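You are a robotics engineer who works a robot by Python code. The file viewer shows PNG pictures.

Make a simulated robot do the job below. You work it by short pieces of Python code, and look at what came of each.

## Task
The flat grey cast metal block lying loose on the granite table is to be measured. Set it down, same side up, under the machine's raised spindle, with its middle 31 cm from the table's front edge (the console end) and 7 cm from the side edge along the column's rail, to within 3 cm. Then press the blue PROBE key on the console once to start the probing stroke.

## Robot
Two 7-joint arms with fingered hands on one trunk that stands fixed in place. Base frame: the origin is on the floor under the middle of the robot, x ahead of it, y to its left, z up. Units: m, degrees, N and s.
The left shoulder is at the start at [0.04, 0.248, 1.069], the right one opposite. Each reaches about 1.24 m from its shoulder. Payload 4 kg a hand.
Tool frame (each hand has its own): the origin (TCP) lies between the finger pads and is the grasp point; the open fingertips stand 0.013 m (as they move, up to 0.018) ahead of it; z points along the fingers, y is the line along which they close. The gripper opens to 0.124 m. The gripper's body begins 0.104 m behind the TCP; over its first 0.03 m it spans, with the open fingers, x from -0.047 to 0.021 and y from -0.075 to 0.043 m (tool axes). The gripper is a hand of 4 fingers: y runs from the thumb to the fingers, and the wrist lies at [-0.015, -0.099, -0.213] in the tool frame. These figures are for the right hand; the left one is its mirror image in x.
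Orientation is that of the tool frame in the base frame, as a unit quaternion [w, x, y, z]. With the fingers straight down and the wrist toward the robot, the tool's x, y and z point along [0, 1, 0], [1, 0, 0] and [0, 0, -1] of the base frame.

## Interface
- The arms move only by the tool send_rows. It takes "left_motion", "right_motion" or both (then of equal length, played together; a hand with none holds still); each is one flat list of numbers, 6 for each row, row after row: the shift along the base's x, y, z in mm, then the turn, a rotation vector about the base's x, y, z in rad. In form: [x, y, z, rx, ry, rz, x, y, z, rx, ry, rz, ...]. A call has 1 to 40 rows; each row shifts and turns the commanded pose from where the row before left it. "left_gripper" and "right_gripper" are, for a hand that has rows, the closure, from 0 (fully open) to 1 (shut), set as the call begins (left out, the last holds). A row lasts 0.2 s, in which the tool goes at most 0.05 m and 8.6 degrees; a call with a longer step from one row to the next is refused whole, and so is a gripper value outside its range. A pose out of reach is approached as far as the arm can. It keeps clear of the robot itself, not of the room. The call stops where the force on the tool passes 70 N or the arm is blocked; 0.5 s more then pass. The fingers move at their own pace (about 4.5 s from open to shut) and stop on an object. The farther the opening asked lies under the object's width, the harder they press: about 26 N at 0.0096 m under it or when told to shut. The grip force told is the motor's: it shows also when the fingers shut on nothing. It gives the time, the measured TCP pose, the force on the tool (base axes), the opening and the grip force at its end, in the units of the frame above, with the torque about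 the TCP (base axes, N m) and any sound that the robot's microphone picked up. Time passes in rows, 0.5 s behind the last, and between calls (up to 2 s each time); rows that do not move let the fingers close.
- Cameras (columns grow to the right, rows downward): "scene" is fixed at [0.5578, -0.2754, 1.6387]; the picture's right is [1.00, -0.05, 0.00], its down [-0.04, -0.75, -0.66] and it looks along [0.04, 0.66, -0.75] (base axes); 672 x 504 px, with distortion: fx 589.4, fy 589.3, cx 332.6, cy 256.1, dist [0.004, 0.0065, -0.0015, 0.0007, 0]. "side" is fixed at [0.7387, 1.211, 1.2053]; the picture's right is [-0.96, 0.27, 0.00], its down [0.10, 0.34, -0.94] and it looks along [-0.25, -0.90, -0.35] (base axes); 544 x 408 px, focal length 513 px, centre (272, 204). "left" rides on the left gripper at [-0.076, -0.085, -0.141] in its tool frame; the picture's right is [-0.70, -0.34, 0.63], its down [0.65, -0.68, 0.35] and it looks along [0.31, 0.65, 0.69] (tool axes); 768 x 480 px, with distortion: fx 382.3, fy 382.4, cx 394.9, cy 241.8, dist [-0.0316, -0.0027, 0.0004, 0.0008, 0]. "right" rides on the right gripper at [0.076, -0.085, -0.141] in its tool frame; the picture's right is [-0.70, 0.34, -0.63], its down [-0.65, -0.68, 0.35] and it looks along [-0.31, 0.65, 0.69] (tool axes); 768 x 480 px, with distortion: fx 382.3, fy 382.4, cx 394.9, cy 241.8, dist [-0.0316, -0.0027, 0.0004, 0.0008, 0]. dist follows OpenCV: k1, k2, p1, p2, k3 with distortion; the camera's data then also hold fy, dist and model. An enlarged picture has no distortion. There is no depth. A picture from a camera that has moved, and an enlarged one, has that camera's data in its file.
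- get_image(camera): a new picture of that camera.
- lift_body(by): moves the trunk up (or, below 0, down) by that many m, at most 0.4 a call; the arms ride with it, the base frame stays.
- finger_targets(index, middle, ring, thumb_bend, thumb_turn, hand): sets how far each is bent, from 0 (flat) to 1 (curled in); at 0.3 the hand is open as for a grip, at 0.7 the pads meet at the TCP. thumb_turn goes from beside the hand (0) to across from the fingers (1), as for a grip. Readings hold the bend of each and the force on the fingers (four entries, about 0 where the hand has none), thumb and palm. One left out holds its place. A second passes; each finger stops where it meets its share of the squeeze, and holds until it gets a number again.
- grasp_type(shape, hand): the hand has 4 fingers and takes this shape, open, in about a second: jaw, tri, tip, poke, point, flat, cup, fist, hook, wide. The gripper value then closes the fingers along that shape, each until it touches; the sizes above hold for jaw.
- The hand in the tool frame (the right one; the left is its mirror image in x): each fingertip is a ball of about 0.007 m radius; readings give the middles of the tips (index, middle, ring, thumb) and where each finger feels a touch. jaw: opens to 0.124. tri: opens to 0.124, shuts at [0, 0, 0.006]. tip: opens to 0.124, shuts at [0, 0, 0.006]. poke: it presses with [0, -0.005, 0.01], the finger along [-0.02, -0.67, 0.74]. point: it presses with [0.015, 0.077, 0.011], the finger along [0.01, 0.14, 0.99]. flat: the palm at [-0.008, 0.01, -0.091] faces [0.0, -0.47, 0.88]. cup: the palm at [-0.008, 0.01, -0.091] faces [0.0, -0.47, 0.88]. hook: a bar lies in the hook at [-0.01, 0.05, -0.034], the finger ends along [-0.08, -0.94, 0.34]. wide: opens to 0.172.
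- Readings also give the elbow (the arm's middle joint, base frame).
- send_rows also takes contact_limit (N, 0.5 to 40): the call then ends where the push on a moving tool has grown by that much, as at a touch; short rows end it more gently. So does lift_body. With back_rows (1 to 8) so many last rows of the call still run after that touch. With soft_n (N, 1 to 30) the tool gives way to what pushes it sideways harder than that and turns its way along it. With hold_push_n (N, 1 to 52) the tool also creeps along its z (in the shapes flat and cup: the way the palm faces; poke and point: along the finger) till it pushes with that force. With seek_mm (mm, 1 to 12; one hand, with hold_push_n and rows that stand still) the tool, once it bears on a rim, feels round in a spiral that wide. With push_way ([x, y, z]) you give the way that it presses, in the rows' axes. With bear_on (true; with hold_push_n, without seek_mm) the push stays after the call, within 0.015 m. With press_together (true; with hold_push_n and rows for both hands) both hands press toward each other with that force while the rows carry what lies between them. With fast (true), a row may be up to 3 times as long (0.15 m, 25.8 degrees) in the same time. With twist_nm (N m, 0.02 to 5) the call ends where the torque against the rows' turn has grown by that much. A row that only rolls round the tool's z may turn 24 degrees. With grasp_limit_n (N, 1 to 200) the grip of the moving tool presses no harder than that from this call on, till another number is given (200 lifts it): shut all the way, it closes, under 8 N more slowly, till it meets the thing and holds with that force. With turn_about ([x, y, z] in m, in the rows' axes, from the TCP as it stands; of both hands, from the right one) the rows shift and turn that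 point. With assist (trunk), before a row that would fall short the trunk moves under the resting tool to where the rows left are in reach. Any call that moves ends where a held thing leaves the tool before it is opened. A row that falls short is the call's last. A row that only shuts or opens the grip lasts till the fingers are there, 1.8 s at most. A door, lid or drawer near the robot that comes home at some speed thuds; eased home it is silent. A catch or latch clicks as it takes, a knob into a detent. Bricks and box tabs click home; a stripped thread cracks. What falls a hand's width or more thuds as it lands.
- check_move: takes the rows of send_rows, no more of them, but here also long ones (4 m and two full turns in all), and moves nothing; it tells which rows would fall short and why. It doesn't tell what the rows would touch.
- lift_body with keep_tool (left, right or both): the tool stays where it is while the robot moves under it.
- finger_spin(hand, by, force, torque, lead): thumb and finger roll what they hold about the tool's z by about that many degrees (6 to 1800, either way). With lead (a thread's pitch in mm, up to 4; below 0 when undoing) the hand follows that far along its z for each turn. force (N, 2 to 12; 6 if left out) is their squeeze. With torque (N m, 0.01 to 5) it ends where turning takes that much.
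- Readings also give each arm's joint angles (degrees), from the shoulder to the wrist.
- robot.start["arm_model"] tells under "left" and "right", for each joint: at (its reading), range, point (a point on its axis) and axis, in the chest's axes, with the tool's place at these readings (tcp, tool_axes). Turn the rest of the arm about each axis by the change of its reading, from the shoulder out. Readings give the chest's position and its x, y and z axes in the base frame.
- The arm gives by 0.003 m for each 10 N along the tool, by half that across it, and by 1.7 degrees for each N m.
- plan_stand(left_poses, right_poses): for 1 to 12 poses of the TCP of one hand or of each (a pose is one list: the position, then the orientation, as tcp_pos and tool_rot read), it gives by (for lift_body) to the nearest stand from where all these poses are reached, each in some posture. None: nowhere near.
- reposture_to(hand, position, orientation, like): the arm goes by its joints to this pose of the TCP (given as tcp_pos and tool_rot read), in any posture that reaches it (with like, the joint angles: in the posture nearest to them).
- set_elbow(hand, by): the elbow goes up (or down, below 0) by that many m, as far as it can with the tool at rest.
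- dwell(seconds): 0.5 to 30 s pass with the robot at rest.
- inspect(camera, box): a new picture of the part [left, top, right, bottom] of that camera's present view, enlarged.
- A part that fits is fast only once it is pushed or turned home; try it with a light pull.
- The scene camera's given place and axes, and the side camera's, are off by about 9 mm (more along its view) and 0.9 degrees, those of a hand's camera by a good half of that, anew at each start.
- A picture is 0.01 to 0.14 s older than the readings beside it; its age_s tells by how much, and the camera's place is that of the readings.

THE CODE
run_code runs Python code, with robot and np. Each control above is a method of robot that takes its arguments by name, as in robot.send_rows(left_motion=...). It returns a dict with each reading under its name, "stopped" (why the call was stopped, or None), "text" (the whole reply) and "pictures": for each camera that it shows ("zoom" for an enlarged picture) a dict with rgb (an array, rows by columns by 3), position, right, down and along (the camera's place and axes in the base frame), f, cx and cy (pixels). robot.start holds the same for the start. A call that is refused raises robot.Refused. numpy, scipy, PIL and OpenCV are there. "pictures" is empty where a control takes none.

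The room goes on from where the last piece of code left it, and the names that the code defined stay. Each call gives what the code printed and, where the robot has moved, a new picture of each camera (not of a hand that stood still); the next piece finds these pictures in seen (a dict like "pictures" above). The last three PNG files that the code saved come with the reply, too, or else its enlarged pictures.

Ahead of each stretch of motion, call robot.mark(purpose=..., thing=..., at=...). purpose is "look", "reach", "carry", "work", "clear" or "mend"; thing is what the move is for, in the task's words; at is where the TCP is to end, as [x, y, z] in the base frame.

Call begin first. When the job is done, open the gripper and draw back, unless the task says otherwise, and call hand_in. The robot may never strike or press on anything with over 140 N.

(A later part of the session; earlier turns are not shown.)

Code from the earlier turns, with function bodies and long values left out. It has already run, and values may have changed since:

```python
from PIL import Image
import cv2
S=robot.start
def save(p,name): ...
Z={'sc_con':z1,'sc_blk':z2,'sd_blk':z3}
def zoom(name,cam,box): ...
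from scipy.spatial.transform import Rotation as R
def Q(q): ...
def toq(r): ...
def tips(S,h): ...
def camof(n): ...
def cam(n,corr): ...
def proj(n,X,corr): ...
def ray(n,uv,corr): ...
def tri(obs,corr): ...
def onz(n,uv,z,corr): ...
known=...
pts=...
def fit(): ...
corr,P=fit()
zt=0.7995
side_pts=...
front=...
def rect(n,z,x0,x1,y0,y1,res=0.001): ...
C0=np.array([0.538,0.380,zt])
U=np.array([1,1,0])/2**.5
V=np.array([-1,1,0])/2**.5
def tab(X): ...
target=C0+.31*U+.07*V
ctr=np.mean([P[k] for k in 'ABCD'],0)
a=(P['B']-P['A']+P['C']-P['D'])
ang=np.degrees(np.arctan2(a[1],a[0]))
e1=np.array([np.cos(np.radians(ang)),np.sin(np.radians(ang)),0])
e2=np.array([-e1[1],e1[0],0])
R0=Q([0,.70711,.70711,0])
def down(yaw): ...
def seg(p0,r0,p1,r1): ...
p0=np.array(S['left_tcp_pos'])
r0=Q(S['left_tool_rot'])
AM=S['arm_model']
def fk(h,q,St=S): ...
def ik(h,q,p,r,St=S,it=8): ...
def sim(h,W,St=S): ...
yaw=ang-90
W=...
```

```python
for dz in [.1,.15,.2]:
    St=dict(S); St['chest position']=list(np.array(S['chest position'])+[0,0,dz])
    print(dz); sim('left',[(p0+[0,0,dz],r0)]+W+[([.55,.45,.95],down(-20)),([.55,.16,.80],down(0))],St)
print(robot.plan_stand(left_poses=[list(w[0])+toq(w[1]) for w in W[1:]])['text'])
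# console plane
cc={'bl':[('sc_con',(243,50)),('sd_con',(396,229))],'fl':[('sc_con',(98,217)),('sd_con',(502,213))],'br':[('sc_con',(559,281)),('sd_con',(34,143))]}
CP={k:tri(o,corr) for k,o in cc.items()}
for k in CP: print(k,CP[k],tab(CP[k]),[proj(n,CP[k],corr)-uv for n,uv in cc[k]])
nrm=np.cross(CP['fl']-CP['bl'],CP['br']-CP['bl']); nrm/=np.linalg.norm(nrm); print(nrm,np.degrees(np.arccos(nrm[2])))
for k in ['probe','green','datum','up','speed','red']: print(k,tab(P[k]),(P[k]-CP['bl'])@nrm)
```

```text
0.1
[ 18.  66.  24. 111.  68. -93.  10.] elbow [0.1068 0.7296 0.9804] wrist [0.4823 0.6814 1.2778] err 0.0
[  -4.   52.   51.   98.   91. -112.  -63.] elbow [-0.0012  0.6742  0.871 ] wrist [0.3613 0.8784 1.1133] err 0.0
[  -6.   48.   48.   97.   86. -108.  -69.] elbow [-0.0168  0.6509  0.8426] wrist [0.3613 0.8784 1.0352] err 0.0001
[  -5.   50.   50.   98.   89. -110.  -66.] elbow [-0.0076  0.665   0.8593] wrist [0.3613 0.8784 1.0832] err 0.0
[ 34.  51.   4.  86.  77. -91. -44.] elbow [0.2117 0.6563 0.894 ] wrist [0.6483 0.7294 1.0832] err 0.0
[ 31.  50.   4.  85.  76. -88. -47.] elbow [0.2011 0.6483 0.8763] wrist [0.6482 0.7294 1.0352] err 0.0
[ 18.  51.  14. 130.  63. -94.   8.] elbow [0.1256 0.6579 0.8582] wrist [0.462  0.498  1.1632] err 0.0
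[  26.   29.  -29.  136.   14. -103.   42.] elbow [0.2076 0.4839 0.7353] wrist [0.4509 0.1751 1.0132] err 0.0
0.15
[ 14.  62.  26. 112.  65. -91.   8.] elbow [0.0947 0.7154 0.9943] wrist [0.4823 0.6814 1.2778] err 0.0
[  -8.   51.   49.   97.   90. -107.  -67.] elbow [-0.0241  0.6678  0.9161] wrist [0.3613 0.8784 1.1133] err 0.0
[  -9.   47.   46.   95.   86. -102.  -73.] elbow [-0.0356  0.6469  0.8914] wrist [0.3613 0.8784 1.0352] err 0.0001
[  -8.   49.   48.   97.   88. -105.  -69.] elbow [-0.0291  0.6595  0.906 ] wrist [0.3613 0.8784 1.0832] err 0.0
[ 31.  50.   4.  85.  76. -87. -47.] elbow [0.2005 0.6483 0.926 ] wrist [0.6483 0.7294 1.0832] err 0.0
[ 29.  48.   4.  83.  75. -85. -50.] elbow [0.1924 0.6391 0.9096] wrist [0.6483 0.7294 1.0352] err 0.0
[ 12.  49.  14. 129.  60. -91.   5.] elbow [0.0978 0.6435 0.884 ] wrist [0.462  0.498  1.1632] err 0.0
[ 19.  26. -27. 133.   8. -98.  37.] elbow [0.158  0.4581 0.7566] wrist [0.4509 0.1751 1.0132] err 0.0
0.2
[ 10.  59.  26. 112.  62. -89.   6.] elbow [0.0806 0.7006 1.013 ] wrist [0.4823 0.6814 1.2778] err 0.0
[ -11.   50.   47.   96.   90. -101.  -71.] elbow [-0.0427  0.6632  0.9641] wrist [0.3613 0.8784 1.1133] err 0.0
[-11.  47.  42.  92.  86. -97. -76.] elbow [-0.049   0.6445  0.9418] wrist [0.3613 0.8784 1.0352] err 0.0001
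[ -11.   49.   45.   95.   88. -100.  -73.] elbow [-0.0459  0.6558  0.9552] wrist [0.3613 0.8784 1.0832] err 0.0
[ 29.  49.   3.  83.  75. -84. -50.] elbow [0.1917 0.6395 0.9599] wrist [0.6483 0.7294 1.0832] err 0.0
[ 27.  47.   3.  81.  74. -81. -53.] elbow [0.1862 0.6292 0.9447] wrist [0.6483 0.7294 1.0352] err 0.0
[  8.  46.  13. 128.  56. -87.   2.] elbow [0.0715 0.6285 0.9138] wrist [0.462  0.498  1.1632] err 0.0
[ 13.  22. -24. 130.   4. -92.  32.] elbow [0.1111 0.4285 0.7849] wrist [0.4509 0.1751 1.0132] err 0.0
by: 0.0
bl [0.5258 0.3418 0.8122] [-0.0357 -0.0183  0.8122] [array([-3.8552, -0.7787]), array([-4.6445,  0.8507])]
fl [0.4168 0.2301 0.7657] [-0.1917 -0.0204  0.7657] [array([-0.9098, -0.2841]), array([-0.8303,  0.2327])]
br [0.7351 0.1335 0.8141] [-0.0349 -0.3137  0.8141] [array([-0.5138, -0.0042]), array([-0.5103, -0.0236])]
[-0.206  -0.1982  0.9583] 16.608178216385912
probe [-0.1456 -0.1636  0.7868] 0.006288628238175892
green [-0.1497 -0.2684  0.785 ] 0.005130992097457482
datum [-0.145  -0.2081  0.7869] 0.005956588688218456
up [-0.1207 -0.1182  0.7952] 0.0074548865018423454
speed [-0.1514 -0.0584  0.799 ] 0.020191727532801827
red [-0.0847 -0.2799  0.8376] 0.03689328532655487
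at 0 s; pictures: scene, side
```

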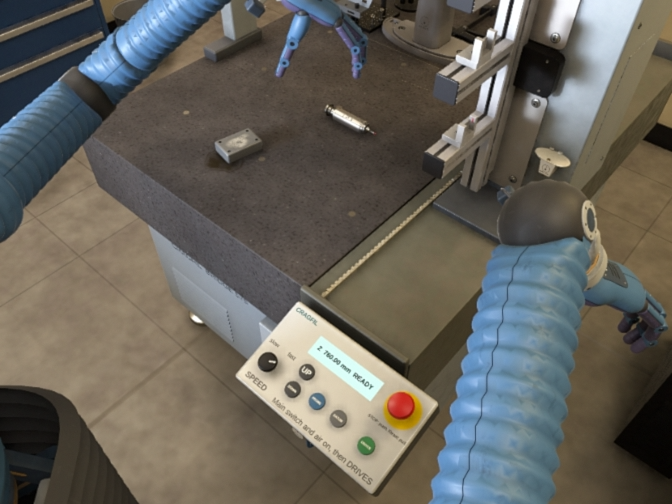

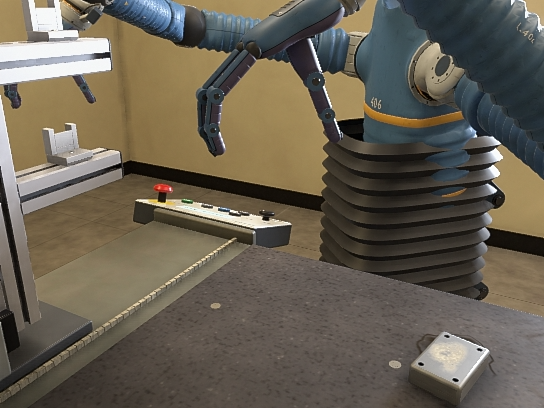

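```python
from scipy.interpolate import BSpline
def pose(r,h): return np.array(r[h+'_tcp_pos']),Q(r[h+'_tool_rot'])
def path(ps,ra,rb,step=.04,dstep=7,n=None,rot_end=1.0):
    ps=np.array(ps,float); k=min(2,len(ps)-1); m=len(ps)
    t=np.r_[[0]*k,np.linspace(0,1,m-k+1),[1]*k]; d=BSpline(t,ps,k)(np.linspace(0,1,400))
    s=np.r_[0,np.cumsum(np.linalg.norm(np.diff(d,axis=0),axis=1))]; rv=(rb*ra.inv()).as_rotvec()
    N=n or 2
    while True:
        w=np.minimum(1,np.minimum(np.arange(1,N+1),np.arange(N,0,-1))/2.5); f=np.r_[0,np.cumsum(w)]/w.sum()
        X=np.stack([np.interp(f*s[-1],s,d[:,i]) for i in range(3)],1); g=np.minimum(1,f/rot_end)
        dX=np.diff(X,axis=0); dR=np.outer(np.diff(g),rv)
        if np.linalg.norm(dX,axis=1).max()<=step and np.degrees(np.linalg.norm(dR,axis=1).max())<=dstep: break
        N+=1
    return [float(v) for v in np.hstack([dX*1000,dR]).ravel()]
def show(r,h):
    print('stopped',r['stopped'],'t',r['time_s'])
    for l in r['text'].split('\n'):
        if not l.startswith('right_' if h=='left' else 'left_'): print('  ',l)
grasp=np.array([ctr[0],ctr[1],.822])-0.003*e1
robot.mark(purpose='reach',thing='flat grey cast metal block',at=[float(v) for v in grasp])
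r=robot.lift_body(by=.17,keep_tool='both'); print(r['text'])
if r['stopped'] is None:
    p,q=pose(r,'left'); pre=grasp+[0,0,.075]
    rows=path([p,pre+[0.02,-0.014,.07],pre],q,down(yaw))
    c=robot.check_move(left_motion=rows); print(c['text'])
    if 'every row is in reach' in c['text']:
        r=robot.send_rows(left_motion=rows,left_gripper=.22); show(r,'left')
```

```text
time_s: 3.3
left_tcp_pos: [0.5813, 0.6666, 1.0637]
left_tool_rot: [0.0, 0.707, 0.708, -0.002]
left_contact_force: [-0.7, 0.2, -0.3]
left_moment: [-0.01, -0.01, -0.03]
left_width: 0.1234
left_finger_force: 0.0
left_shape: jaw
left_bend: [0.3, 0.3, 0.3, 0.3, 0.98]
left_finger forces: [0.0, 0.0, 0.1, 0.0, 0.1, 0.0]
left_fingertips: [[-0.0087, 0.0693, 0.0054], [0.0091, 0.0687, 0.0042], [0.0261, 0.0697, -0.0002], [-0.0003, -0.0694, 0.0019]]
left_joint angles: [8.8, 61.3, 21.6, 110.3, 62.9, -89.1, 7.9]
left_elbow: [0.0786, 0.7111, 1.0152]
right_tcp_pos: [0.8733, 0.108, 1.0276]
right_tool_rot: [0.0, 0.706, 0.708, -0.001]
right_contact_force: [-0.4, -0.3, -0.8]
right_moment: [0.02, 0.02, -0.01]
right_width: 0.1237
right_finger_force: 0.0
right_shape: jaw
right_bend: [0.3, 0.3, 0.3, 0.3, 0.98]
right_finger forces: [0.1, 0.0, 0.0, 0.0, 0.0, 0.0]
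right_fingertips: [[0.008, 0.0681, 0.0049], [-0.0087, 0.0685, 0.005], [-0.0265, 0.0703, -0.0002], [-0.0003, -0.0686, 0.0011]]
right_joint angles: [91.0, 12.9, -90.1, 77.4, -124.1, 74.7, -110.8]
right_elbow: [0.5263, -0.3312, 1.2492]
trunk travel left (down, up): [-0.402, 0.076]
chest position: [-0.021, 0.0049, 1.2457]
chest axes: [[0.9998, -0.0001, -0.0197], [0.0, 1.0, -0.0042], [0.0197, 0.0042, 0.9998]]
every row is in reach
left fingertips at the last pose, as now bent (base frame): [[0.43, 0.722, 0.896], [0.444, 0.731, 0.896], [0.459, 0.74, 0.901], [0.361, 0.842, 0.899]]
stopped None t 6.6
   time_s: 6.6
   left_tcp_pos: [0.398, 0.7826, 0.902]
   left_tool_rot: [0.0, 0.958, 0.285, 0.004]
   left_contact_force: [-0.7, -0.7, 0.6]
   left_moment: [0.01, 0.0, -0.02]
   left_width: 0.0961
   left_finger_force: 0.0
   left_shape: jaw
   left_bend: [0.39, 0.39, 0.39, 0.39, 0.99]
   left_finger forces: [0.1, 0.1, 0.1, 0.1, 0.0, 0.0]
   left_fingertips: [[-0.0087, 0.0551, 0.0055], [0.0089, 0.0557, 0.0054], [0.0245, 0.0562, 0.0001], [-0.0002, -0.0557, 0.0041]]
   left_joint angles: [-21.2, 54.2, 46.1, 97.2, 93.7, -97.9, -67.8]
   left_elbow: [-0.0715, 0.6863, 0.9724]
   left joints allow a turn about the tool's z of: [120.0, -150.0]
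   trunk travel left (down, up): [-0.402, 0.076]
   chest position: [-0.0214, 0.0059, 1.2444]
   chest axes: [[0.9998, -0.0001, -0.0191], [0.0, 1.0, -0.0045], [0.0191, 0.0045, 0.9998]]
at 7 s; pictures: scene, left, side
```

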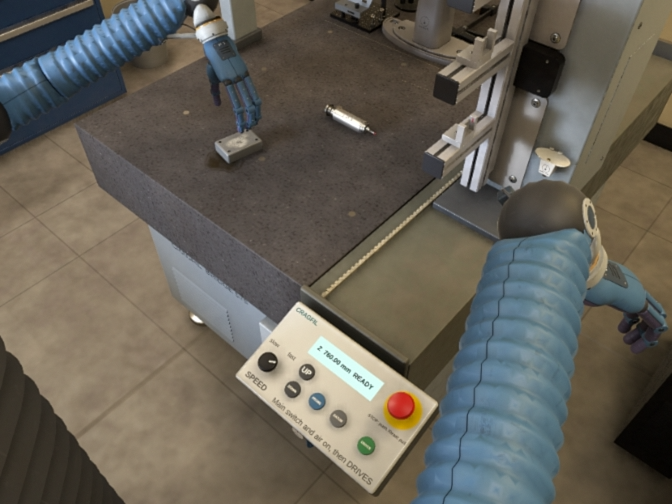

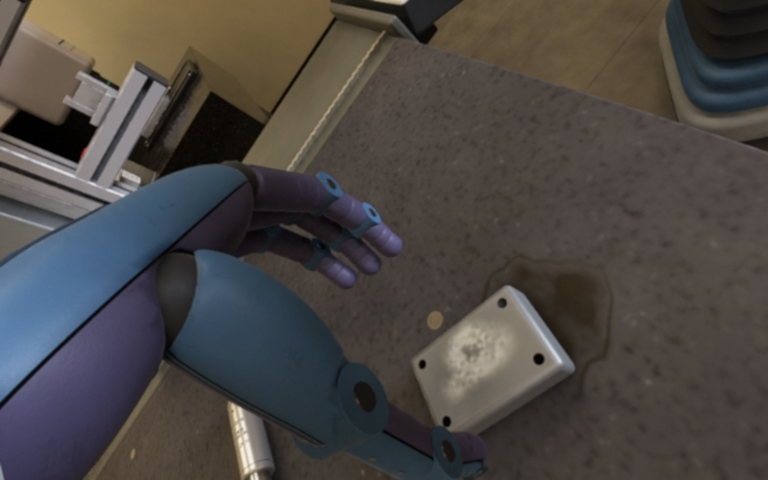

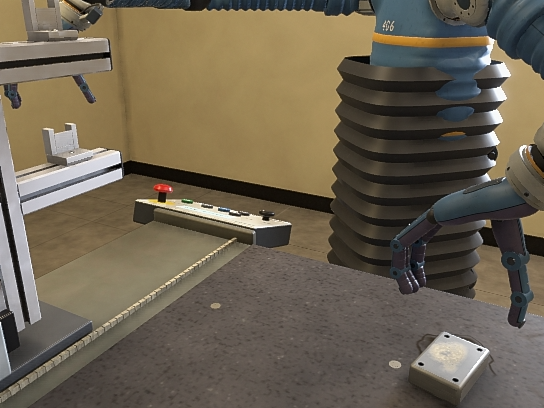

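```python
zoom('l_blk','left',[370,220,640,460]); zoom('sd_lf2','side',[380,230,544,350]); zoom('sc_lf2','scene',[190,75,290,170])
g=robot.get_image(camera='left'); print(g['text']); print(Z['l_blk']['position'],seen['left']['position'])
for k in ['A','B','C','D','i1']: print(k,proj('l_blk',P[k],corr))
rr=g if 'left_tcp_pos' in g else r
T=tips(rr,'left'); print(proj('sd_lf2',T,corr),proj('sc_lf2',T,corr),proj('l_blk',T,corr))
```

```text
l_blk 746.9 163.3 43.1 (480, 768, 3)
sd_lf2 1700.3 -358.2 -81.3 (408, 544, 3)
sc_lf2 3144.6 829.8 964.5 (506, 672, 3)
taken
[0.2857 0.8116 1.0423] [0.2857 0.8116 1.0423]
A [451.9811 279.4642]
B [266.3536 403.9243]
C [216.9645 287.3532]
D [376.8744 165.6035]
i1 [241.7215 198.0452]
[[127.3174 177.1572]
 [103.1915 194.4904]
 [ 82.6781 197.3125]
 [440.0973 300.4406]] [[343.5961 289.2586]
 [383.1061 273.0372]
 [416.2572 247.7775]
 [222.3201 147.3589]] [[148.5783  51.5076]
 [106.709   88.1368]
 [ 58.8921 114.2548]
 [299.012  468.4709]]
at 7 s; pictures: l_blk.png, sd_lf2.png, sc_lf2.png
```

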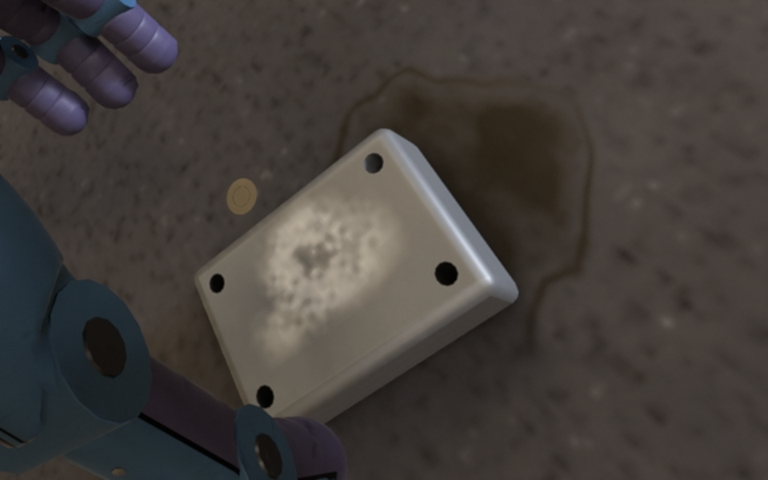

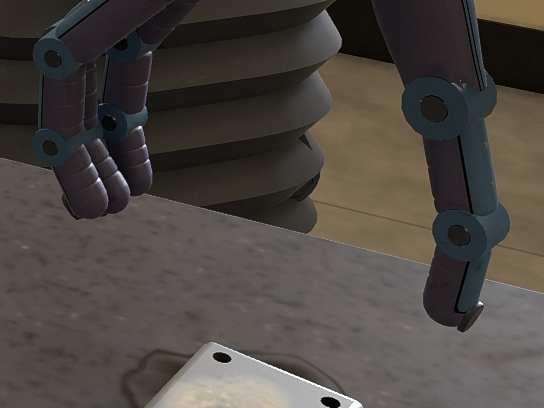

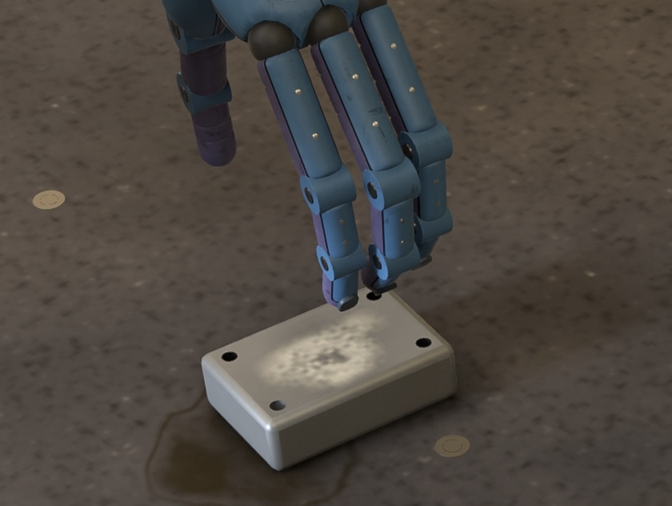

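```python
def camM(p): return np.array([p['right'],p['down'],p['along']]).T
def pose_from_cam(h,p):
    p0,r0=pose(S,h); c0=S['pictures'][h]; D=R.from_matrix(camM(p))*R.from_matrix(camM(c0)).inv()
    return p['position']+D.apply(p0-c0['position']), D*r0
pn,qn=pose_from_cam('left',Z['l_blk']); print(pn,toq(qn),np.degrees((qn*down(yaw).inv()).as_rotvec()),pre)
T=pn+qn.apply(np.array(r['left_fingertips']))
known+=[(T[0],'l_blk',(156,50)),(T[1],'l_blk',(114,86)),(T[2],'l_blk',(68,115)),(T[3],'sd_lf2',(445,304)),(T[2],'sd_lf2',(89,200)),(T[0],'sd_lf2',(134,179)),(T[3],'sc_lf2',(217,148))]
for k,uv in {'A':(446,273),'B':(265,396),'C':(217,283),'D':(373,162),'i1':(241.5,196)}.items(): pts[k].append(('l_blk',uv))
corr,P=fit()
for k,v in P.items(): print(k,v)
```

```text
[0.3959 0.7821 0.9006] [np.float64(-0.00037390308220169063), np.float64(0.958470257739083), np.float64(0.28516341641418796), np.float64(0.004056003581045281)] [ 0.1732 -0.4334  0.1057] [0.4002 0.7855 0.897 ]
cost 9.439391989468563 128 1.3426424767831315
A [0.3626 0.7838 0.8259]
B [0.4212 0.8219 0.8258]
C [0.443  0.7884 0.8257]
D [0.3844 0.7502 0.8259]
i1 [0.4534 0.7522 0.7993]
i2 [0.6397 0.5663 0.7993]
ruby [0.7118 0.8084 0.8132]
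probe [0.5509 0.1609 0.787 ]
green [0.6221 0.0839 0.7852]
datum [0.5828 0.1299 0.7871]
red [0.6761 0.1218 0.8377]
speed [0.4724 0.2311 0.7991]
up [0.5364 0.2105 0.7954]
at 7 s; pictures: none, as the robot has not moved
```

```python
ctr=np.mean([P[k] for k in 'ABCD'],0)
grasp=np.array([ctr[0],ctr[1],.8205])-0.003*e1
robot.mark(purpose='reach',thing='flat grey cast metal block',at=[float(v) for v in grasp])
r=robot.send_rows(left_motion=path([pn,grasp],qn,down(yaw),step=.022)); show(r,'left')
p,q=pose(r,'left'); print(p-grasp)
if r['stopped'] is None and np.linalg.norm(p-grasp)<.004 and np.linalg.norm(r['left_contact_force'])<4:
    r=robot.send_rows(left_motion=[0.]*6*9,left_gripper=1.0); show(r,'left')
```

```text
stopped None t 8.3
   time_s: 8.3
   left_tcp_pos: [0.402, 0.7866, 0.8206]
   left_tool_rot: [0.0, 0.959, 0.284, -0.003]
   left_contact_force: [0.4, 0.2, 0.6]
   left_moment: [0.0, 0.01, 0.0]
   left_width: 0.0961
   left_finger_force: 0.1
   left_shape: jaw
   left_bend: [0.39, 0.39, 0.39, 0.39, 0.99]
   left_finger forces: [0.1, 0.0, 0.1, 0.0, 0.1, 0.1]
   left_fingertips: [[-0.0087, 0.0551, 0.0055], [0.0089, 0.0557, 0.0054], [0.0245, 0.0562, 0.0001], [-0.0002, -0.0557, 0.0041]]
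   left_joint angles: [-20.2, 51.8, 40.2, 92.8, 90.5, -93.9, -73.2]
   left_elbow: [-0.0697, 0.6708, 0.9529]
   left joints allow a turn about the tool's z of: [110.0, -330.0]
   trunk travel left (down, up): [-0.402, 0.076]
   chest position: [-0.0213, 0.0059, 1.2444]
   chest axes: [[0.9998, -0.0001, -0.0191], [0.0, 1.0, -0.0045], [0.0191, 0.0045, 0.9998]]
[0.0017 0.0022 0.0001]
stopped None t 11.6
   time_s: 11.6
   left_tcp_pos: [0.4019, 0.7864, 0.8213]
   left_tool_rot: [-0.001, 0.959, 0.284, -0.003]
   left_contact_force: [-1.5, 2.1, 3.3]
   left_mean force: [-0.48, 1.19, 1.21]
   left_moment: [0.07, 0.08, -0.01]
   left_width: 0.0618
   left_finger_force: 25.4
   left_shape: jaw
   left_bend: [0.52, 0.52, 0.52, 0.48, 1.0]
   left_finger forces: [14.9, 7.4, 4.1, 0.0, 27.9, 0.0]
   left_fingertips: [[-0.0081, 0.035, 0.0054], [0.009, 0.0361, 0.0044], [0.0253, 0.0364, 0.0002], [0.0003, -0.0411, 0.0057]]
   left_touch: [[-0.0084, 0.0306, 0.0052], [0.0096, 0.0305, 0.0041], [0.0251, 0.0307, 0.0008], [-0.0012, -0.0289, -0.005]]
   left_joint angles: [-20.2, 51.9, 40.2, 92.9, 90.4, -93.9, -73.1]
   left_elbow: [-0.0674, 0.6699, 0.9528]
   left joints allow a turn about the tool's z of: [110.0, -330.0]
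   trunk travel left (down, up): [-0.402, 0.076]
   chest position: [-0.0215, 0.0059, 1.2444]
   chest axes: [[0.9998, -0.0001, -0.0189], [0.0, 1.0, -0.0045], [0.0189, 0.0045, 0.9998]]
at 12 s; pictures: scene, left, side
```

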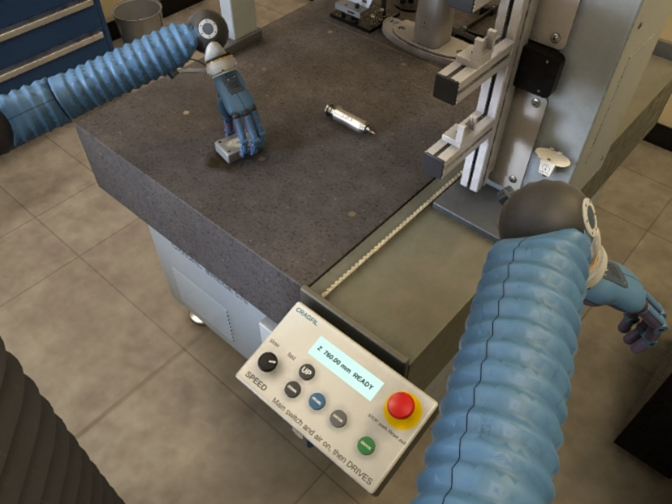

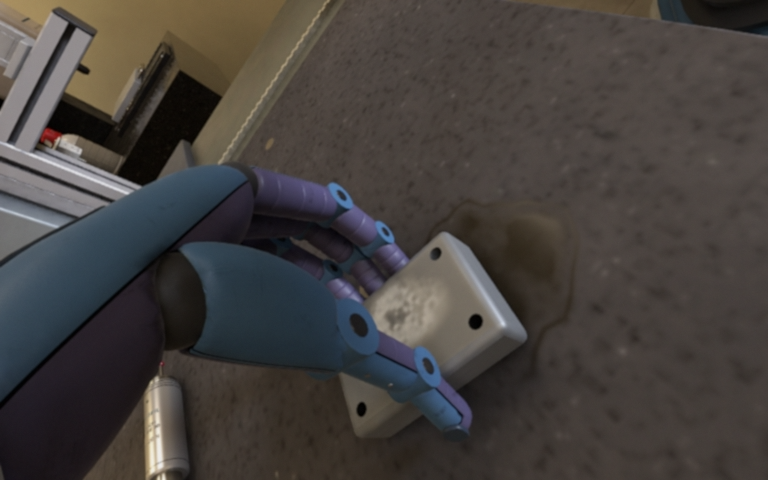

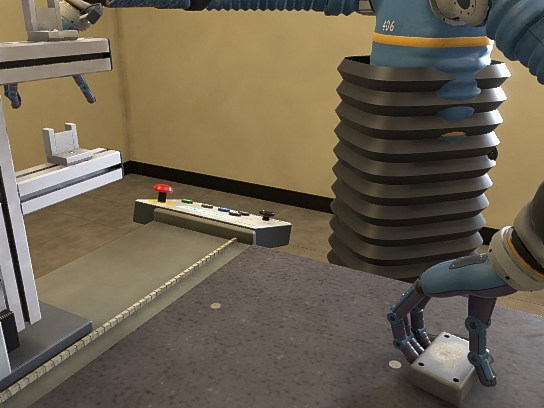

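```python
target=np.array([0.7077,0.6483,zt])
pg,qg=pose(r,'left')
zoom('l_g0','left',[320,210,560,450])
robot.mark(purpose='carry',thing='flat grey cast metal block',at=[float(target[0]),float(target[1]),.821])
r=robot.send_rows(left_motion=path([pg,pg+[0,0,.015],pg+[.006,-.003,.03]],qg,qg,step=.012)); show(r,'left')
zoom('l_g1','left',[320,210,560,450]); zoom('sd_g1','side',[370,270,530,408])
```

```text
l_g0 753.9 293.5 63.1 (480, 768, 3)
stopped stopped in row 4 (left hand): the held thing left the tool; the commanded pose is now the measured one t 13.0
   time_s: 13.0
   left_tcp_pos: [0.4084, 0.7856, 0.851]
   left_tool_rot: [0.0, 0.959, 0.284, -0.003]
   left_contact_force: [0.5, 1.1, 0.0]
   left_moment: [0.0, -0.01, 0.01]
   left_width: 0.0071
   left_finger_force: 0.1
   left_shape: jaw
   left_bend: [0.69, 0.69, 0.6, 0.72, 1.0]
   left_finger forces: [0.1, 0.0, 0.0, 0.0, 0.0, 0.0]
   left_fingertips: [[-0.0073, 0.0099, 0.0034], [0.0099, 0.0113, 0.0026], [0.0246, 0.0231, 0.0], [0.0, -0.0032, 0.0063]]
   left_joint angles: [-19.5, 53.2, 41.2, 93.9, 91.6, -95.3, -70.8]
   left_elbow: [-0.0643, 0.6814, 0.962]
   left joints allow a turn about the tool's z of: [110.0, -160.0]
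   trunk travel left (down, up): [-0.401, 0.077]
   chest position: [-0.0214, 0.0061, 1.2444]
   chest axes: [[0.9998, 0.0, -0.019], [-0.0001, 1.0, -0.0046], [0.019, 0.0046, 0.9998]]
   stopped in row 4 (left hand): the held thing left the tool; the commanded pose is now the measured one
l_g1 753.9 293.5 63.1 (480, 768, 3)
sd_g1 1515.5 -254.3 -195.1 (408, 544, 3)
at 13 s; pictures: scene, left, side, l_g0.png, l_g1.png, sd_g1.png
```

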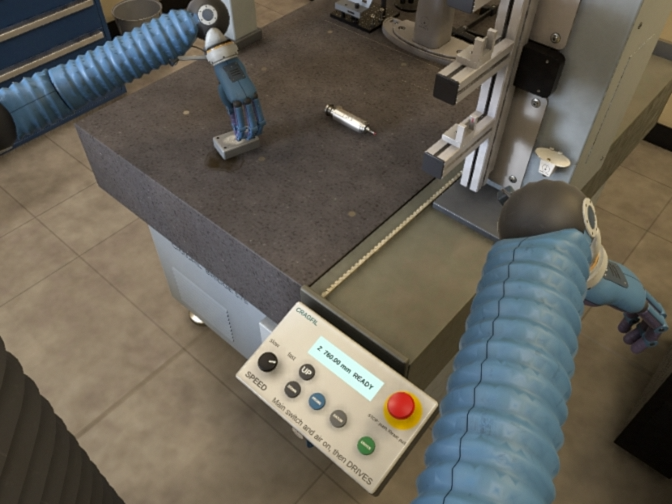

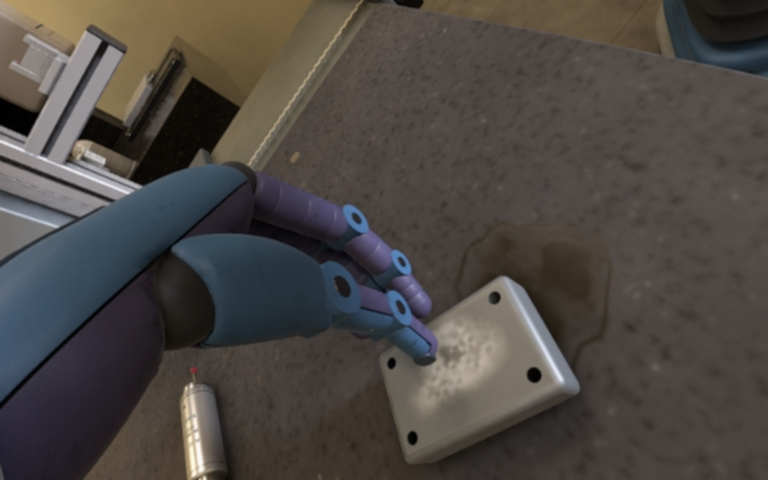

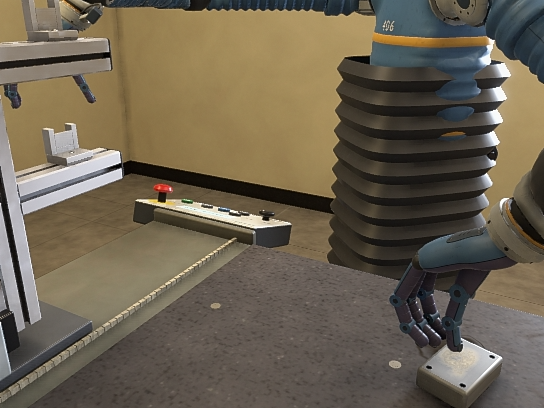

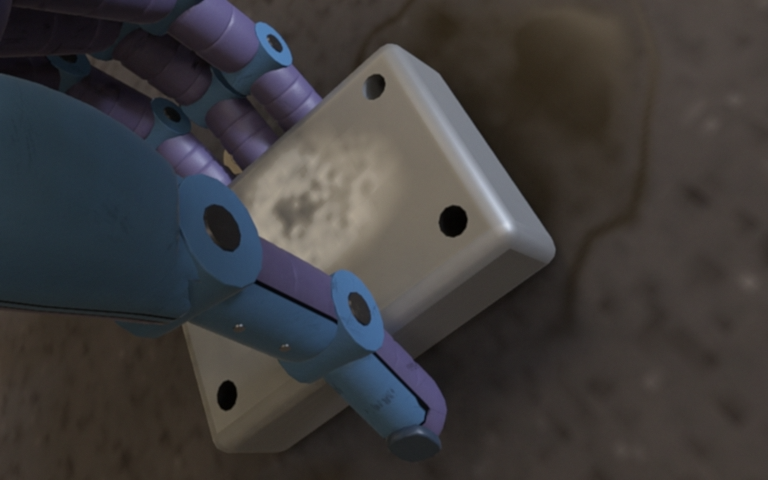

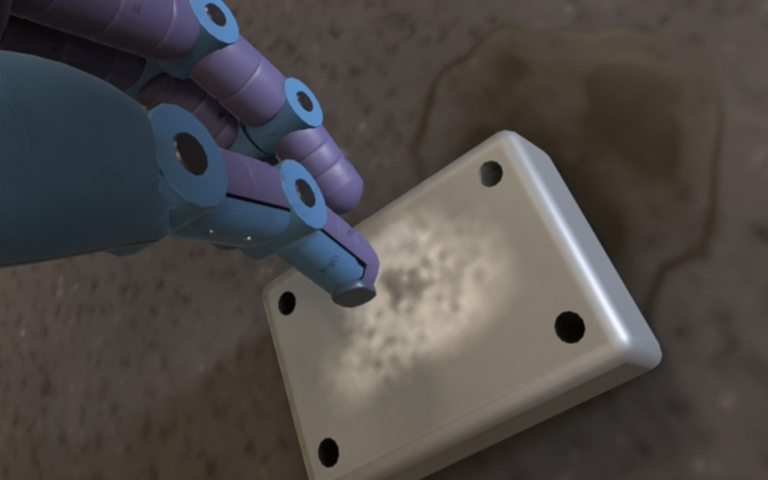

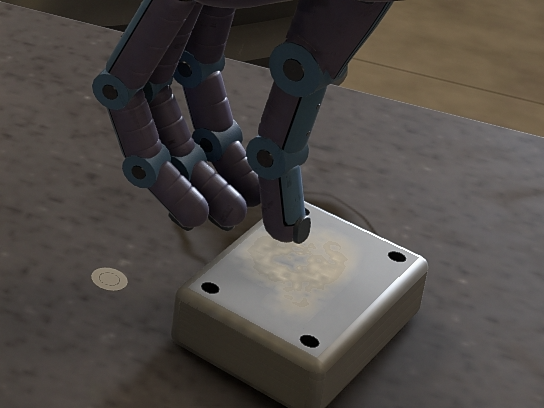

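```python
def in_tool(n,uv,x,p,q):
    o,d=ray(n,uv,corr); o=q.inv().apply(o-p); d=q.inv().apply(d); return o+d*(x-o[0])/d[0]
p1,q1=pose_from_cam('left',Z['l_g1']); print(p1,r['left_tcp_pos'])
pa,qa=pose_from_cam('left',Z['l_g0'])
ps,qs=pose(S,'left')
w=.0085
def rep(nm,n,uvs,x,p,q,tip):
    J=[in_tool(n,uv,x,p,q) for uv in uvs]; d=np.array(tip)-J[-1]; print(nm,J,tip,'slant',np.degrees(np.arctan2(-d[1],d[2])).round(1),'len',np.hypot(d[1],d[2]).round(4))
rep('th .3 sc','sc_lf',[(151,190),(108,296)],-w,ps,qs,S['left_fingertips'][3])
rep('th .3 sd','sd_lf',[(419,97),(458,206)],w,ps,qs,S['left_fingertips'][3])
rep('th .39 sd','sd_lf2',[(433,108),(459,235)],w,pn,qn,[-0.0002,-0.0557,0.0041])
rep('th .39 l','l_blk',[(104,347),(268,455)],-w,pn,qn,[-0.0002,-0.0557,0.0041])
rep('th .48 l','l_g0',[(222,227),(358,308)],-w,pa,qa,[0.0003,-0.0411,0.0057])
rep('th .72 l','l_g1',[(190,153),(305,193)],-w,p1,q1,r['left_fingertips'][3])
rep('th .72 sd','sd_g1',[(294,69),(265,157)],w,p1,q1,r['left_fingertips'][3])
print('tip now',in_tool('sd_g1',(285,222),0,p1,q1),in_tool('l_g1',(352,272),0,p1,q1))
rep('ix .3 sc','sc_lf',[(505,227),(520,314)],-.0087-w,ps,qs,S['left_fingertips'][0])
rep('ix .52 l','l_g0',[(274,43)],-.0087-w,pa,qa,[-0.0081,0.035,0.0054])
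zoom('sc_g1','scene',[195,100,285,175])
H={'A':[('l_g1',(570,327)),('sd_g1',(397,257))],'B':[('l_g1',(328,452)),('sd_g1',(309,341))],'C':[('l_g1',(287,302)),('sd_g1',(210,288))]}
for k in H: print(k,tri(H[k],corr))
print('D',onz('l_g1',(490,173),.8259,corr))
```

```text
[0.4078 0.7853 0.8504] [0.4084, 0.7856, 0.851]
th .3 sc [array([-0.0085, -0.0434, -0.0586]), array([-0.0085, -0.0588, -0.0233])] [-0.0003, -0.0694, 0.0019] slant 22.9 len 0.0274
th .3 sd [array([ 0.0085, -0.0408, -0.0629]), array([ 0.0085, -0.0566, -0.0254])] [-0.0003, -0.0694, 0.0019] slant 25.1 len 0.0302
th .39 sd [array([ 0.0085, -0.0426, -0.0638]), array([ 0.0085, -0.0569, -0.0252])] [-0.0002, -0.0557, 0.0041] slant -2.4 len 0.0294
th .39 l [array([-0.0085, -0.0409, -0.0563]), array([-0.0085, -0.0575, -0.0234])] [-0.0002, -0.0557, 0.0041] slant -3.8 len 0.0276
th .48 l [array([-0.0085, -0.0128, -0.0478]), array([-0.0085, -0.0243, -0.0127])] [0.0003, -0.0411, 0.0057] slant 42.4 len 0.0249
th .72 l [array([-0.0085,  0.0041, -0.05  ]), array([-0.0085,  0.0049, -0.0138])] [0.0, -0.0032, 0.0063] slant 22.1 len 0.0216
th .72 sd [array([ 0.0085, -0.0038, -0.0651]), array([ 0.0085,  0.0018, -0.0249])] [0.0, -0.0032, 0.0063] slant 9.1 len 0.0316
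tip now [ 0.     -0.0064  0.005 ] [ 0.     -0.0065  0.0076]
ix .3 sc [array([-0.0172,  0.0648, -0.0472]), array([-0.0172,  0.0703, -0.0173])] [-0.0087, 0.0693, 0.0054] slant 2.6 len 0.0227
ix .52 l [array([-0.0172,  0.0489, -0.0123])] [-0.0081, 0.035, 0.0054] slant 38.1 len 0.0225
sc_g1 3980.8 961.2 1052.6 (506, 672, 3)
A [0.3576 0.8    0.8269]
B [0.4195 0.832  0.8263]
C [0.4378 0.7965 0.826 ]
D [0.3765 0.7643 0.8259]
at 13 s; pictures: sc_g1.png
```

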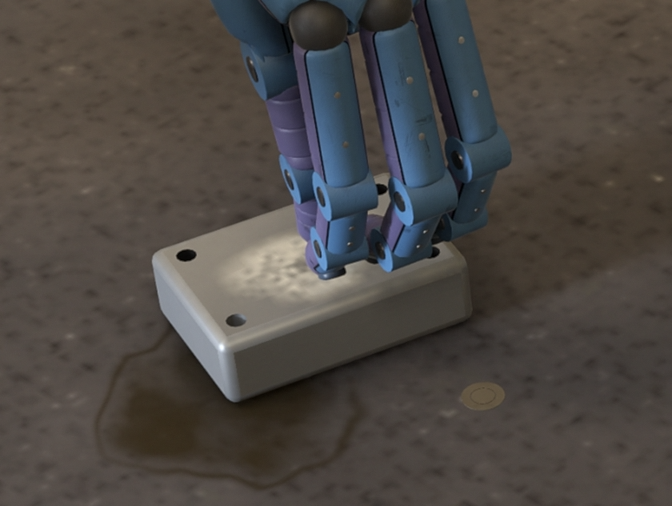

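```python
B4=np.array([tri(H['A'],corr),tri(H['B'],corr),tri(H['C'],corr),onz('l_g1',(490,173),.8259,corr)])
ctr=B4.mean(0); a=B4[1]-B4[0]+B4[2]-B4[3]; ang=np.degrees(np.arctan2(a[1],a[0])); yaw=ang-90
qgr=down(yaw)*R.from_euler('x',-5,degrees=True)
ey=down(yaw).apply([0,1,0]); ex=down(yaw).apply([1,0,0])
thumb_w=np.array([ctr[0],ctr[1],.8115])-ey*(.030+.0075+.0025)-ex*.002
grasp=thumb_w-qgr.apply([0,-.0557,.0041]); print(ctr,ang,grasp,grasp+qgr.apply([0,.017,.005]))
robot.mark(purpose='mend',thing='flat grey cast metal block',at=[float(v) for v in grasp])
pre=grasp+[0,0,.036]-ey*.006
r=robot.send_rows(left_motion=path([p1,pre],q1,qgr,n=6)+[0.]*6,left_gripper=.22); show(r,'left')
zoom('sd_g2','side',[370,260,540,408]); zoom('l_g2','left',[320,190,620,480])
```

```text
[0.3979 0.7982 0.8263] 27.491788192228668 [0.4031 0.7838 0.8204] [0.4111 0.7684 0.8169]
stopped None t 15.2
   time_s: 15.2
   left_tcp_pos: [0.3997, 0.7891, 0.8564]
   left_tool_rot: [0.045, 0.97, 0.237, 0.012]
   left_contact_force: [0.2, 0.3, 0.2]
   left_moment: [-0.03, -0.01, 0.01]
   left_width: 0.0939
   left_finger_force: 0.0
   left_shape: jaw
   left_bend: [0.39, 0.39, 0.39, 0.39, 0.99]
   left_finger forces: [0.0, 0.1, 0.1, 0.0, 0.0, 0.1]
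   left_fingertips: [[-0.0078, 0.0558, 0.0049], [0.0101, 0.0545, 0.0047], [0.0255, 0.0564, -0.0001], [0.0004, -0.0537, 0.0047]]
   left_joint angles: [-18.7, 52.9, 42.5, 90.9, 96.7, -99.1, -77.2]
   left_elbow: [-0.0593, 0.6785, 0.959]
   left joints allow a turn about the tool's z of: [100.0, -160.0]
   trunk travel left (down, up): [-0.401, 0.077]
   chest position: [-0.0213, 0.006, 1.2444]
   chest axes: [[0.9998, -0.0001, -0.0191], [0.0, 1.0, -0.0046], [0.0191, 0.0046, 0.9998]]
sd_g2 1413.1 -205.8 -154.4 (408, 544, 3)
l_g2 618.9 258.9 84.9 (480, 768, 3)
at 15 s; pictures: scene, left, side, sd_g2.png, l_g2.png
```

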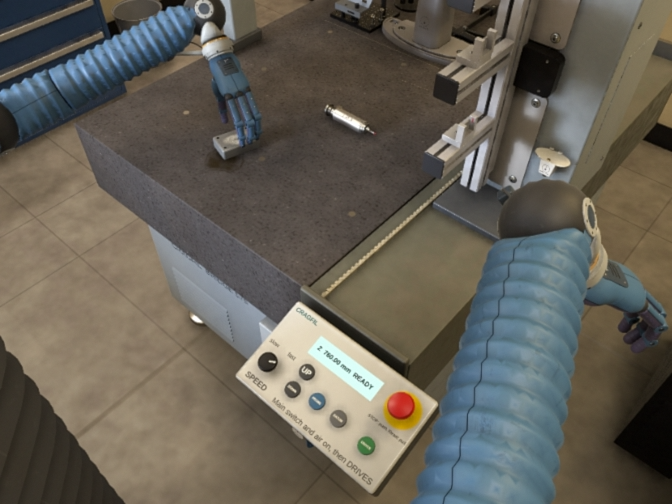

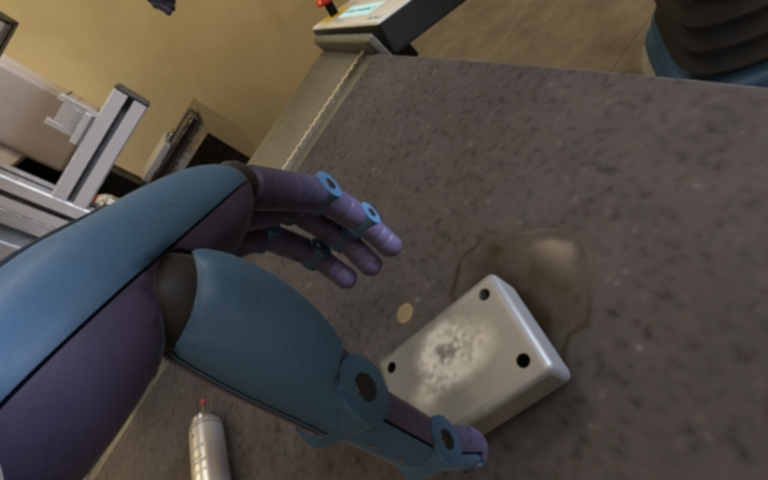

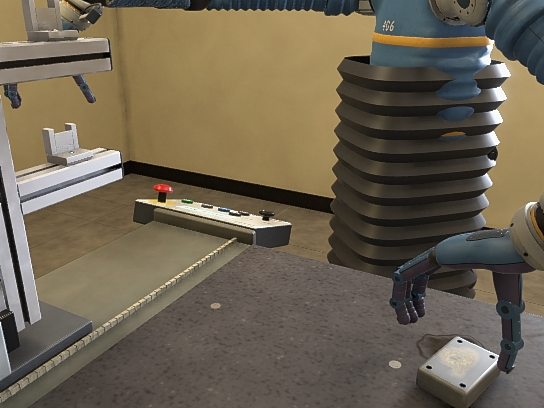

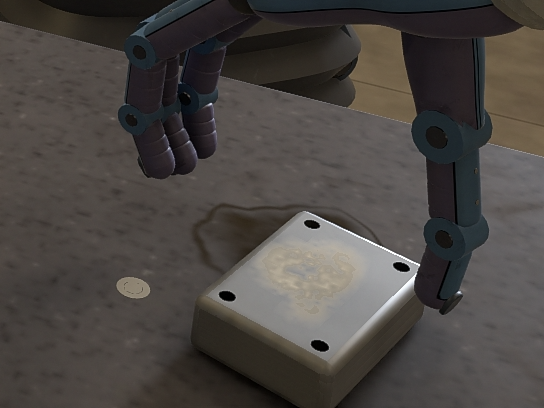

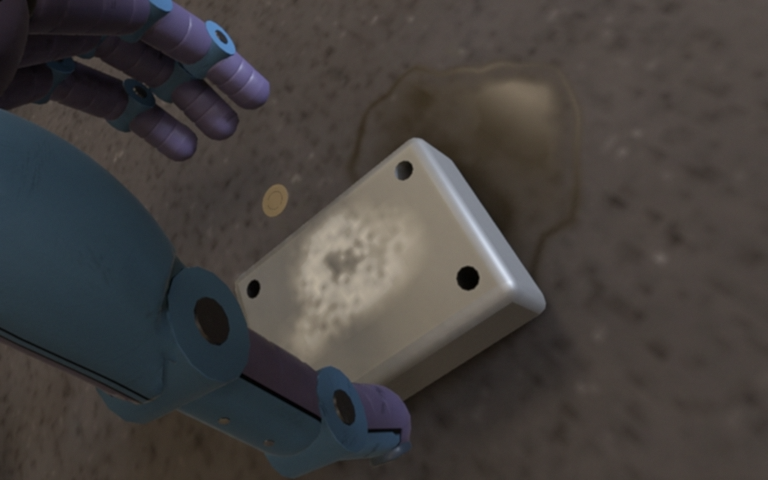

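```python
p,q=pose(r,'left')
grasp=thumb_w-qgr.apply([0,-.0542,.0047])
robot.mark(purpose='reach',thing='flat grey cast metal block',at=[float(v) for v in grasp])
r=robot.send_rows(left_motion=path([p,grasp-ey*.005+[0,0,.008],grasp],q,qgr,step=.014)); show(r,'left')
p,q=pose(r,'left'); print(p-grasp)
if r['stopped'] is None and np.linalg.norm(p-grasp)<.003 and np.linalg.norm(r['left_contact_force'])<4:
    r=robot.finger_targets(index=.8,middle=.8,ring=.8,hand='left'); show(r,'left'); print(tips(r,'left'))
zoom('sd_g3','side',[370,270,540,408]); zoom('l_g3','left',[320,190,620,480])
```

```text
stopped None t 16.4
   time_s: 16.4
   left_tcp_pos: [0.4029, 0.7856, 0.8212]
   left_tool_rot: [0.039, 0.97, 0.238, 0.008]
   left_contact_force: [0.9, -0.2, 0.0]
   left_moment: [-0.02, 0.01, 0.02]
   left_width: 0.0974
   left_finger_force: 0.1
   left_shape: jaw
   left_bend: [0.39, 0.39, 0.39, 0.38, 0.99]
   left_finger forces: [0.0, 0.0, 0.0, 0.0, 0.0, 0.1]
   left_fingertips: [[-0.0078, 0.0558, 0.0049], [0.0101, 0.0545, 0.0047], [0.0255, 0.0564, -0.0001], [-0.0007, -0.0567, 0.0045]]
   left_joint angles: [-18.3, 51.7, 39.9, 89.8, 94.8, -97.3, -79.1]
   left_elbow: [-0.0618, 0.6706, 0.9476]
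   left joints allow a turn about the tool's z of: [100.0, -170.0]
   trunk travel left (down, up): [-0.401, 0.077]
   chest position: [-0.0213, 0.0059, 1.2444]
   chest axes: [[0.9998, -0.0001, -0.0191], [0.0, 1.0, -0.0045], [0.0191, 0.0045, 0.9998]]
[0.0005 0.0004 0.0003]
stopped None t 17.7
   time_s: 17.7
   left_tcp_pos: [0.4032, 0.7854, 0.8217]
   left_tool_rot: [0.038, 0.97, 0.238, 0.007]
   left_contact_force: [1.4, -2.2, 1.8]
   left_mean force: [0.28, -0.45, 0.12]
   left_moment: [0.12, 0.08, -0.05]
   left_width: 0.0645
   left_finger_force: 10.9
   left_shape: fingers
   left_bend: [0.71, 0.71, 0.71, 0.42, 0.98]
   left_finger forces: [4.8, 3.6, 4.0, 0.0, 9.9, 0.0]
   left_fingertips: [[-0.0081, 0.0117, -0.0024], [0.0091, 0.0119, -0.0056], [0.0267, 0.0103, -0.0106], [0.0004, -0.0673, -0.0004]]
   left_touch: [[-0.0089, 0.0066, -0.003], [0.0078, 0.0055, -0.0043], [0.0265, 0.0047, -0.0063], [-0.0005, -0.0532, -0.0081]]
   left_joint angles: [-18.4, 51.7, 39.9, 89.9, 94.7, -97.2, -79.0]
   left_elbow: [-0.0618, 0.6706, 0.9476]
   trunk travel left (down, up): [-0.401, 0.077]
   chest position: [-0.0212, 0.0057, 1.2444]
   chest axes: [[0.9998, -0.0002, -0.0191], [0.0001, 1.0, -0.0043], [0.0192, 0.0043, 0.9998]]
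[[0.4013 0.7715 0.825 ]
 [0.4166 0.7795 0.8282]
 [0.4313 0.7894 0.8329]
 [0.3725 0.8451 0.8169]]
sd_g3 1515.5 -260.2 -195.1 (408, 544, 3)
l_g3 618.9 258.9 84.9 (480, 768, 3)
at 18 s; pictures: scene, left, side, sd_g3.png, l_g3.png
```

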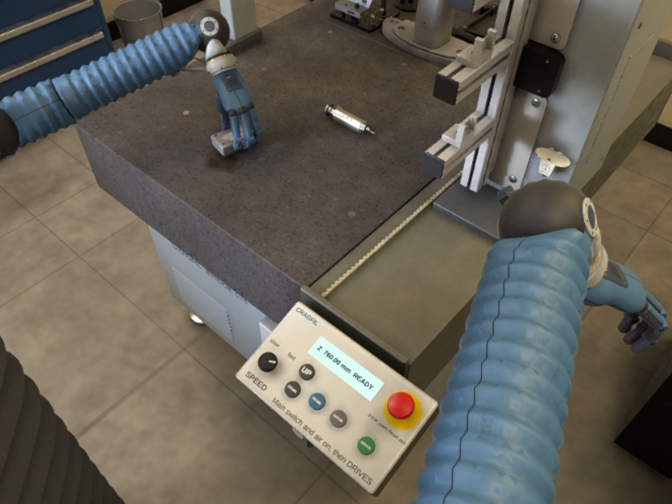

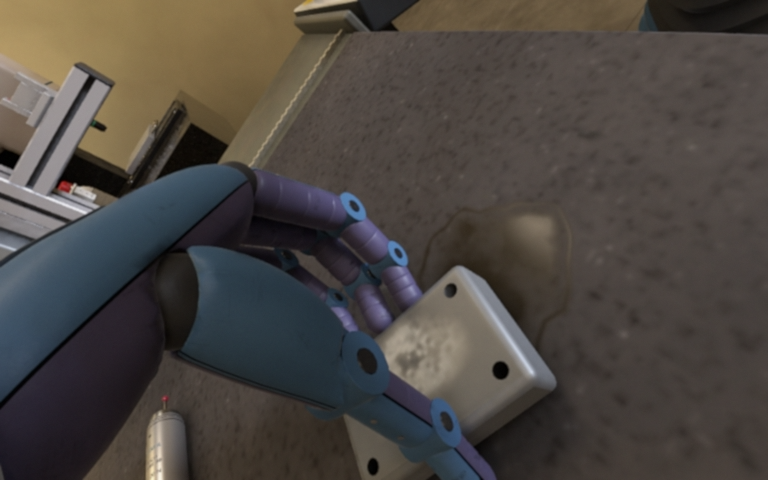

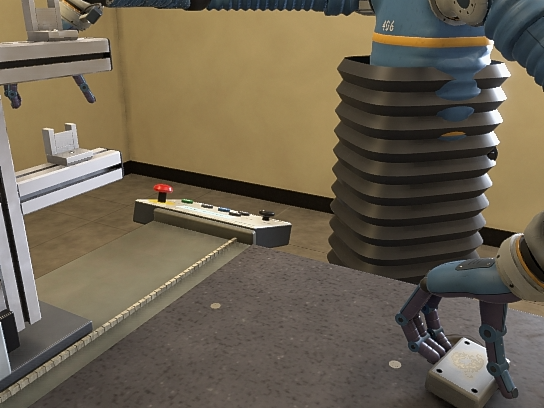

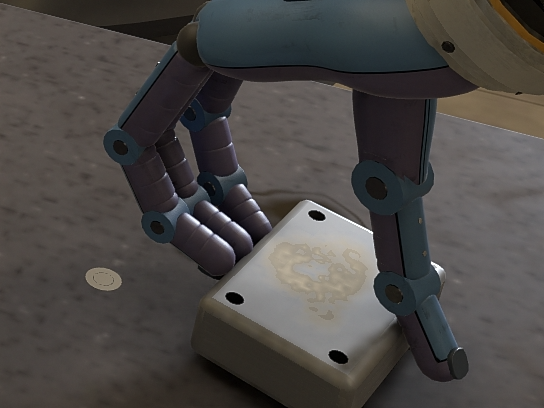

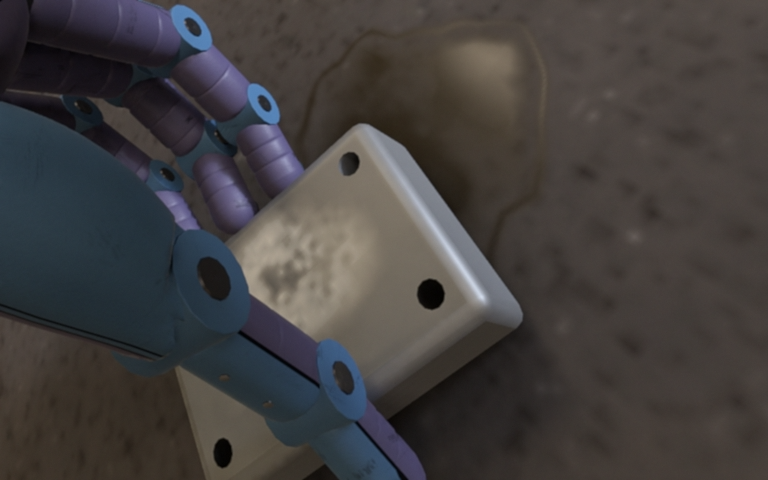

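```python
H3={'A':[('l_g3',(430,293))],'B':[('l_g3',(223,452)),('sd_g3',(338,357))],'D':[('l_g3',(349,163)),('sd_g3',(317,215))]}
print(tri(H3['B'],corr),tri(H3['D'],corr))
p,q=pose(r,'left')
robot.mark(purpose='mend',thing='flat grey cast metal block',at=[float(v) for v in p-ey*.06])
r=robot.finger_targets(index=.62,middle=.62,ring=.62,hand='left'); show(r,'left')
r=robot.finger_targets(index=.2,middle=.2,ring=.2,hand='left'); show(r,'left'); print(tips(r,'left'))
zoom('sd_g4','side',[350,260,540,408]); zoom('l_g4','left',[320,190,620,480]); zoom('sc_g4','scene',[190,90,290,175])
```

```text
[0.413  0.8424 0.8268] [0.3726 0.7734 0.8305]
stopped None t 18.7
   time_s: 18.7
   left_tcp_pos: [0.4026, 0.7859, 0.8214]
   left_tool_rot: [0.038, 0.97, 0.238, 0.007]
   left_contact_force: [-1.1, 1.5, 1.0]
   left_mean force: [-0.1, 0.13, 1.93]
   left_moment: [0.05, 0.02, 0.03]
   left_width: 0.0775
   left_finger_force: 0.8
   left_shape: fingers
   left_bend: [0.63, 0.62, 0.63, 0.43, 0.98]
   left_finger forces: [0.1, 0.0, 0.1, 0.0, 1.8, 0.0]
   left_fingertips: [[-0.0082, 0.0235, -0.001], [0.0089, 0.0235, -0.0019], [0.0265, 0.0234, -0.0062], [0.0, -0.069, -0.002]]
   left_touch: [-, -, -, [-0.0012, -0.0535, -0.0078]]
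   left_joint angles: [-18.4, 51.7, 39.9, 89.8, 94.7, -97.3, -79.1]
   left_elbow: [-0.0626, 0.6707, 0.9465]
   trunk travel left (down, up): [-0.401, 0.077]
   chest position: [-0.0214, 0.0059, 1.2444]
   chest axes: [[0.9998, 0.0, -0.019], [-0.0001, 1.0, -0.0045], [0.019, 0.0045, 0.9998]]
stopped None t 20.0
   time_s: 20.0
   left_tcp_pos: [0.4029, 0.7855, 0.8209]
   left_tool_rot: [0.039, 0.97, 0.238, 0.008]
   left_contact_force: [-0.7, -0.1, -0.7]
   left_mean force: [-0.24, 0.97, 1.03]
   left_moment: [-0.01, 0.02, 0.01]
   left_width: 0.1265
   left_finger_force: 0.0
   left_shape: fingers
   left_bend: [0.28, 0.26, 0.28, 0.4, 0.98]
   left_finger forces: [0.0, 0.0, 0.0, 0.0, 0.0, 0.1]
   left_fingertips: [[-0.0082, 0.0741, 0.0], [0.0106, 0.0773, 0.0027], [0.0271, 0.074, -0.0037], [0.0006, -0.0673, -0.0011]]
   left_joint angles: [-18.4, 51.7, 39.9, 89.8, 94.8, -97.2, -79.1]
   left_elbow: [-0.062, 0.668, 0.9468]
   trunk travel left (down, up): [-0.401, 0.077]
   chest position: [-0.0212, 0.0059, 1.2444]
   chest axes: [[0.9998, -0.0002, -0.0192], [0.0001, 1.0, -0.0045], [0.0192, 0.0045, 0.9998]]
[[0.4298 0.7162 0.8268]
 [0.4481 0.7219 0.8243]
 [0.4609 0.7329 0.8304]
 [0.3723 0.8453 0.8166]]
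sd_g4 1413.1 -204.9 -154.4 (408, 544, 3)
l_g4 618.9 258.9 84.9 (480, 768, 3)
sc_g4 3510.2 887.3 988.0 (506, 672, 3)
at 20 s; pictures: scene, left, side, sd_g4.png, l_g4.png, sc_g4.png
```

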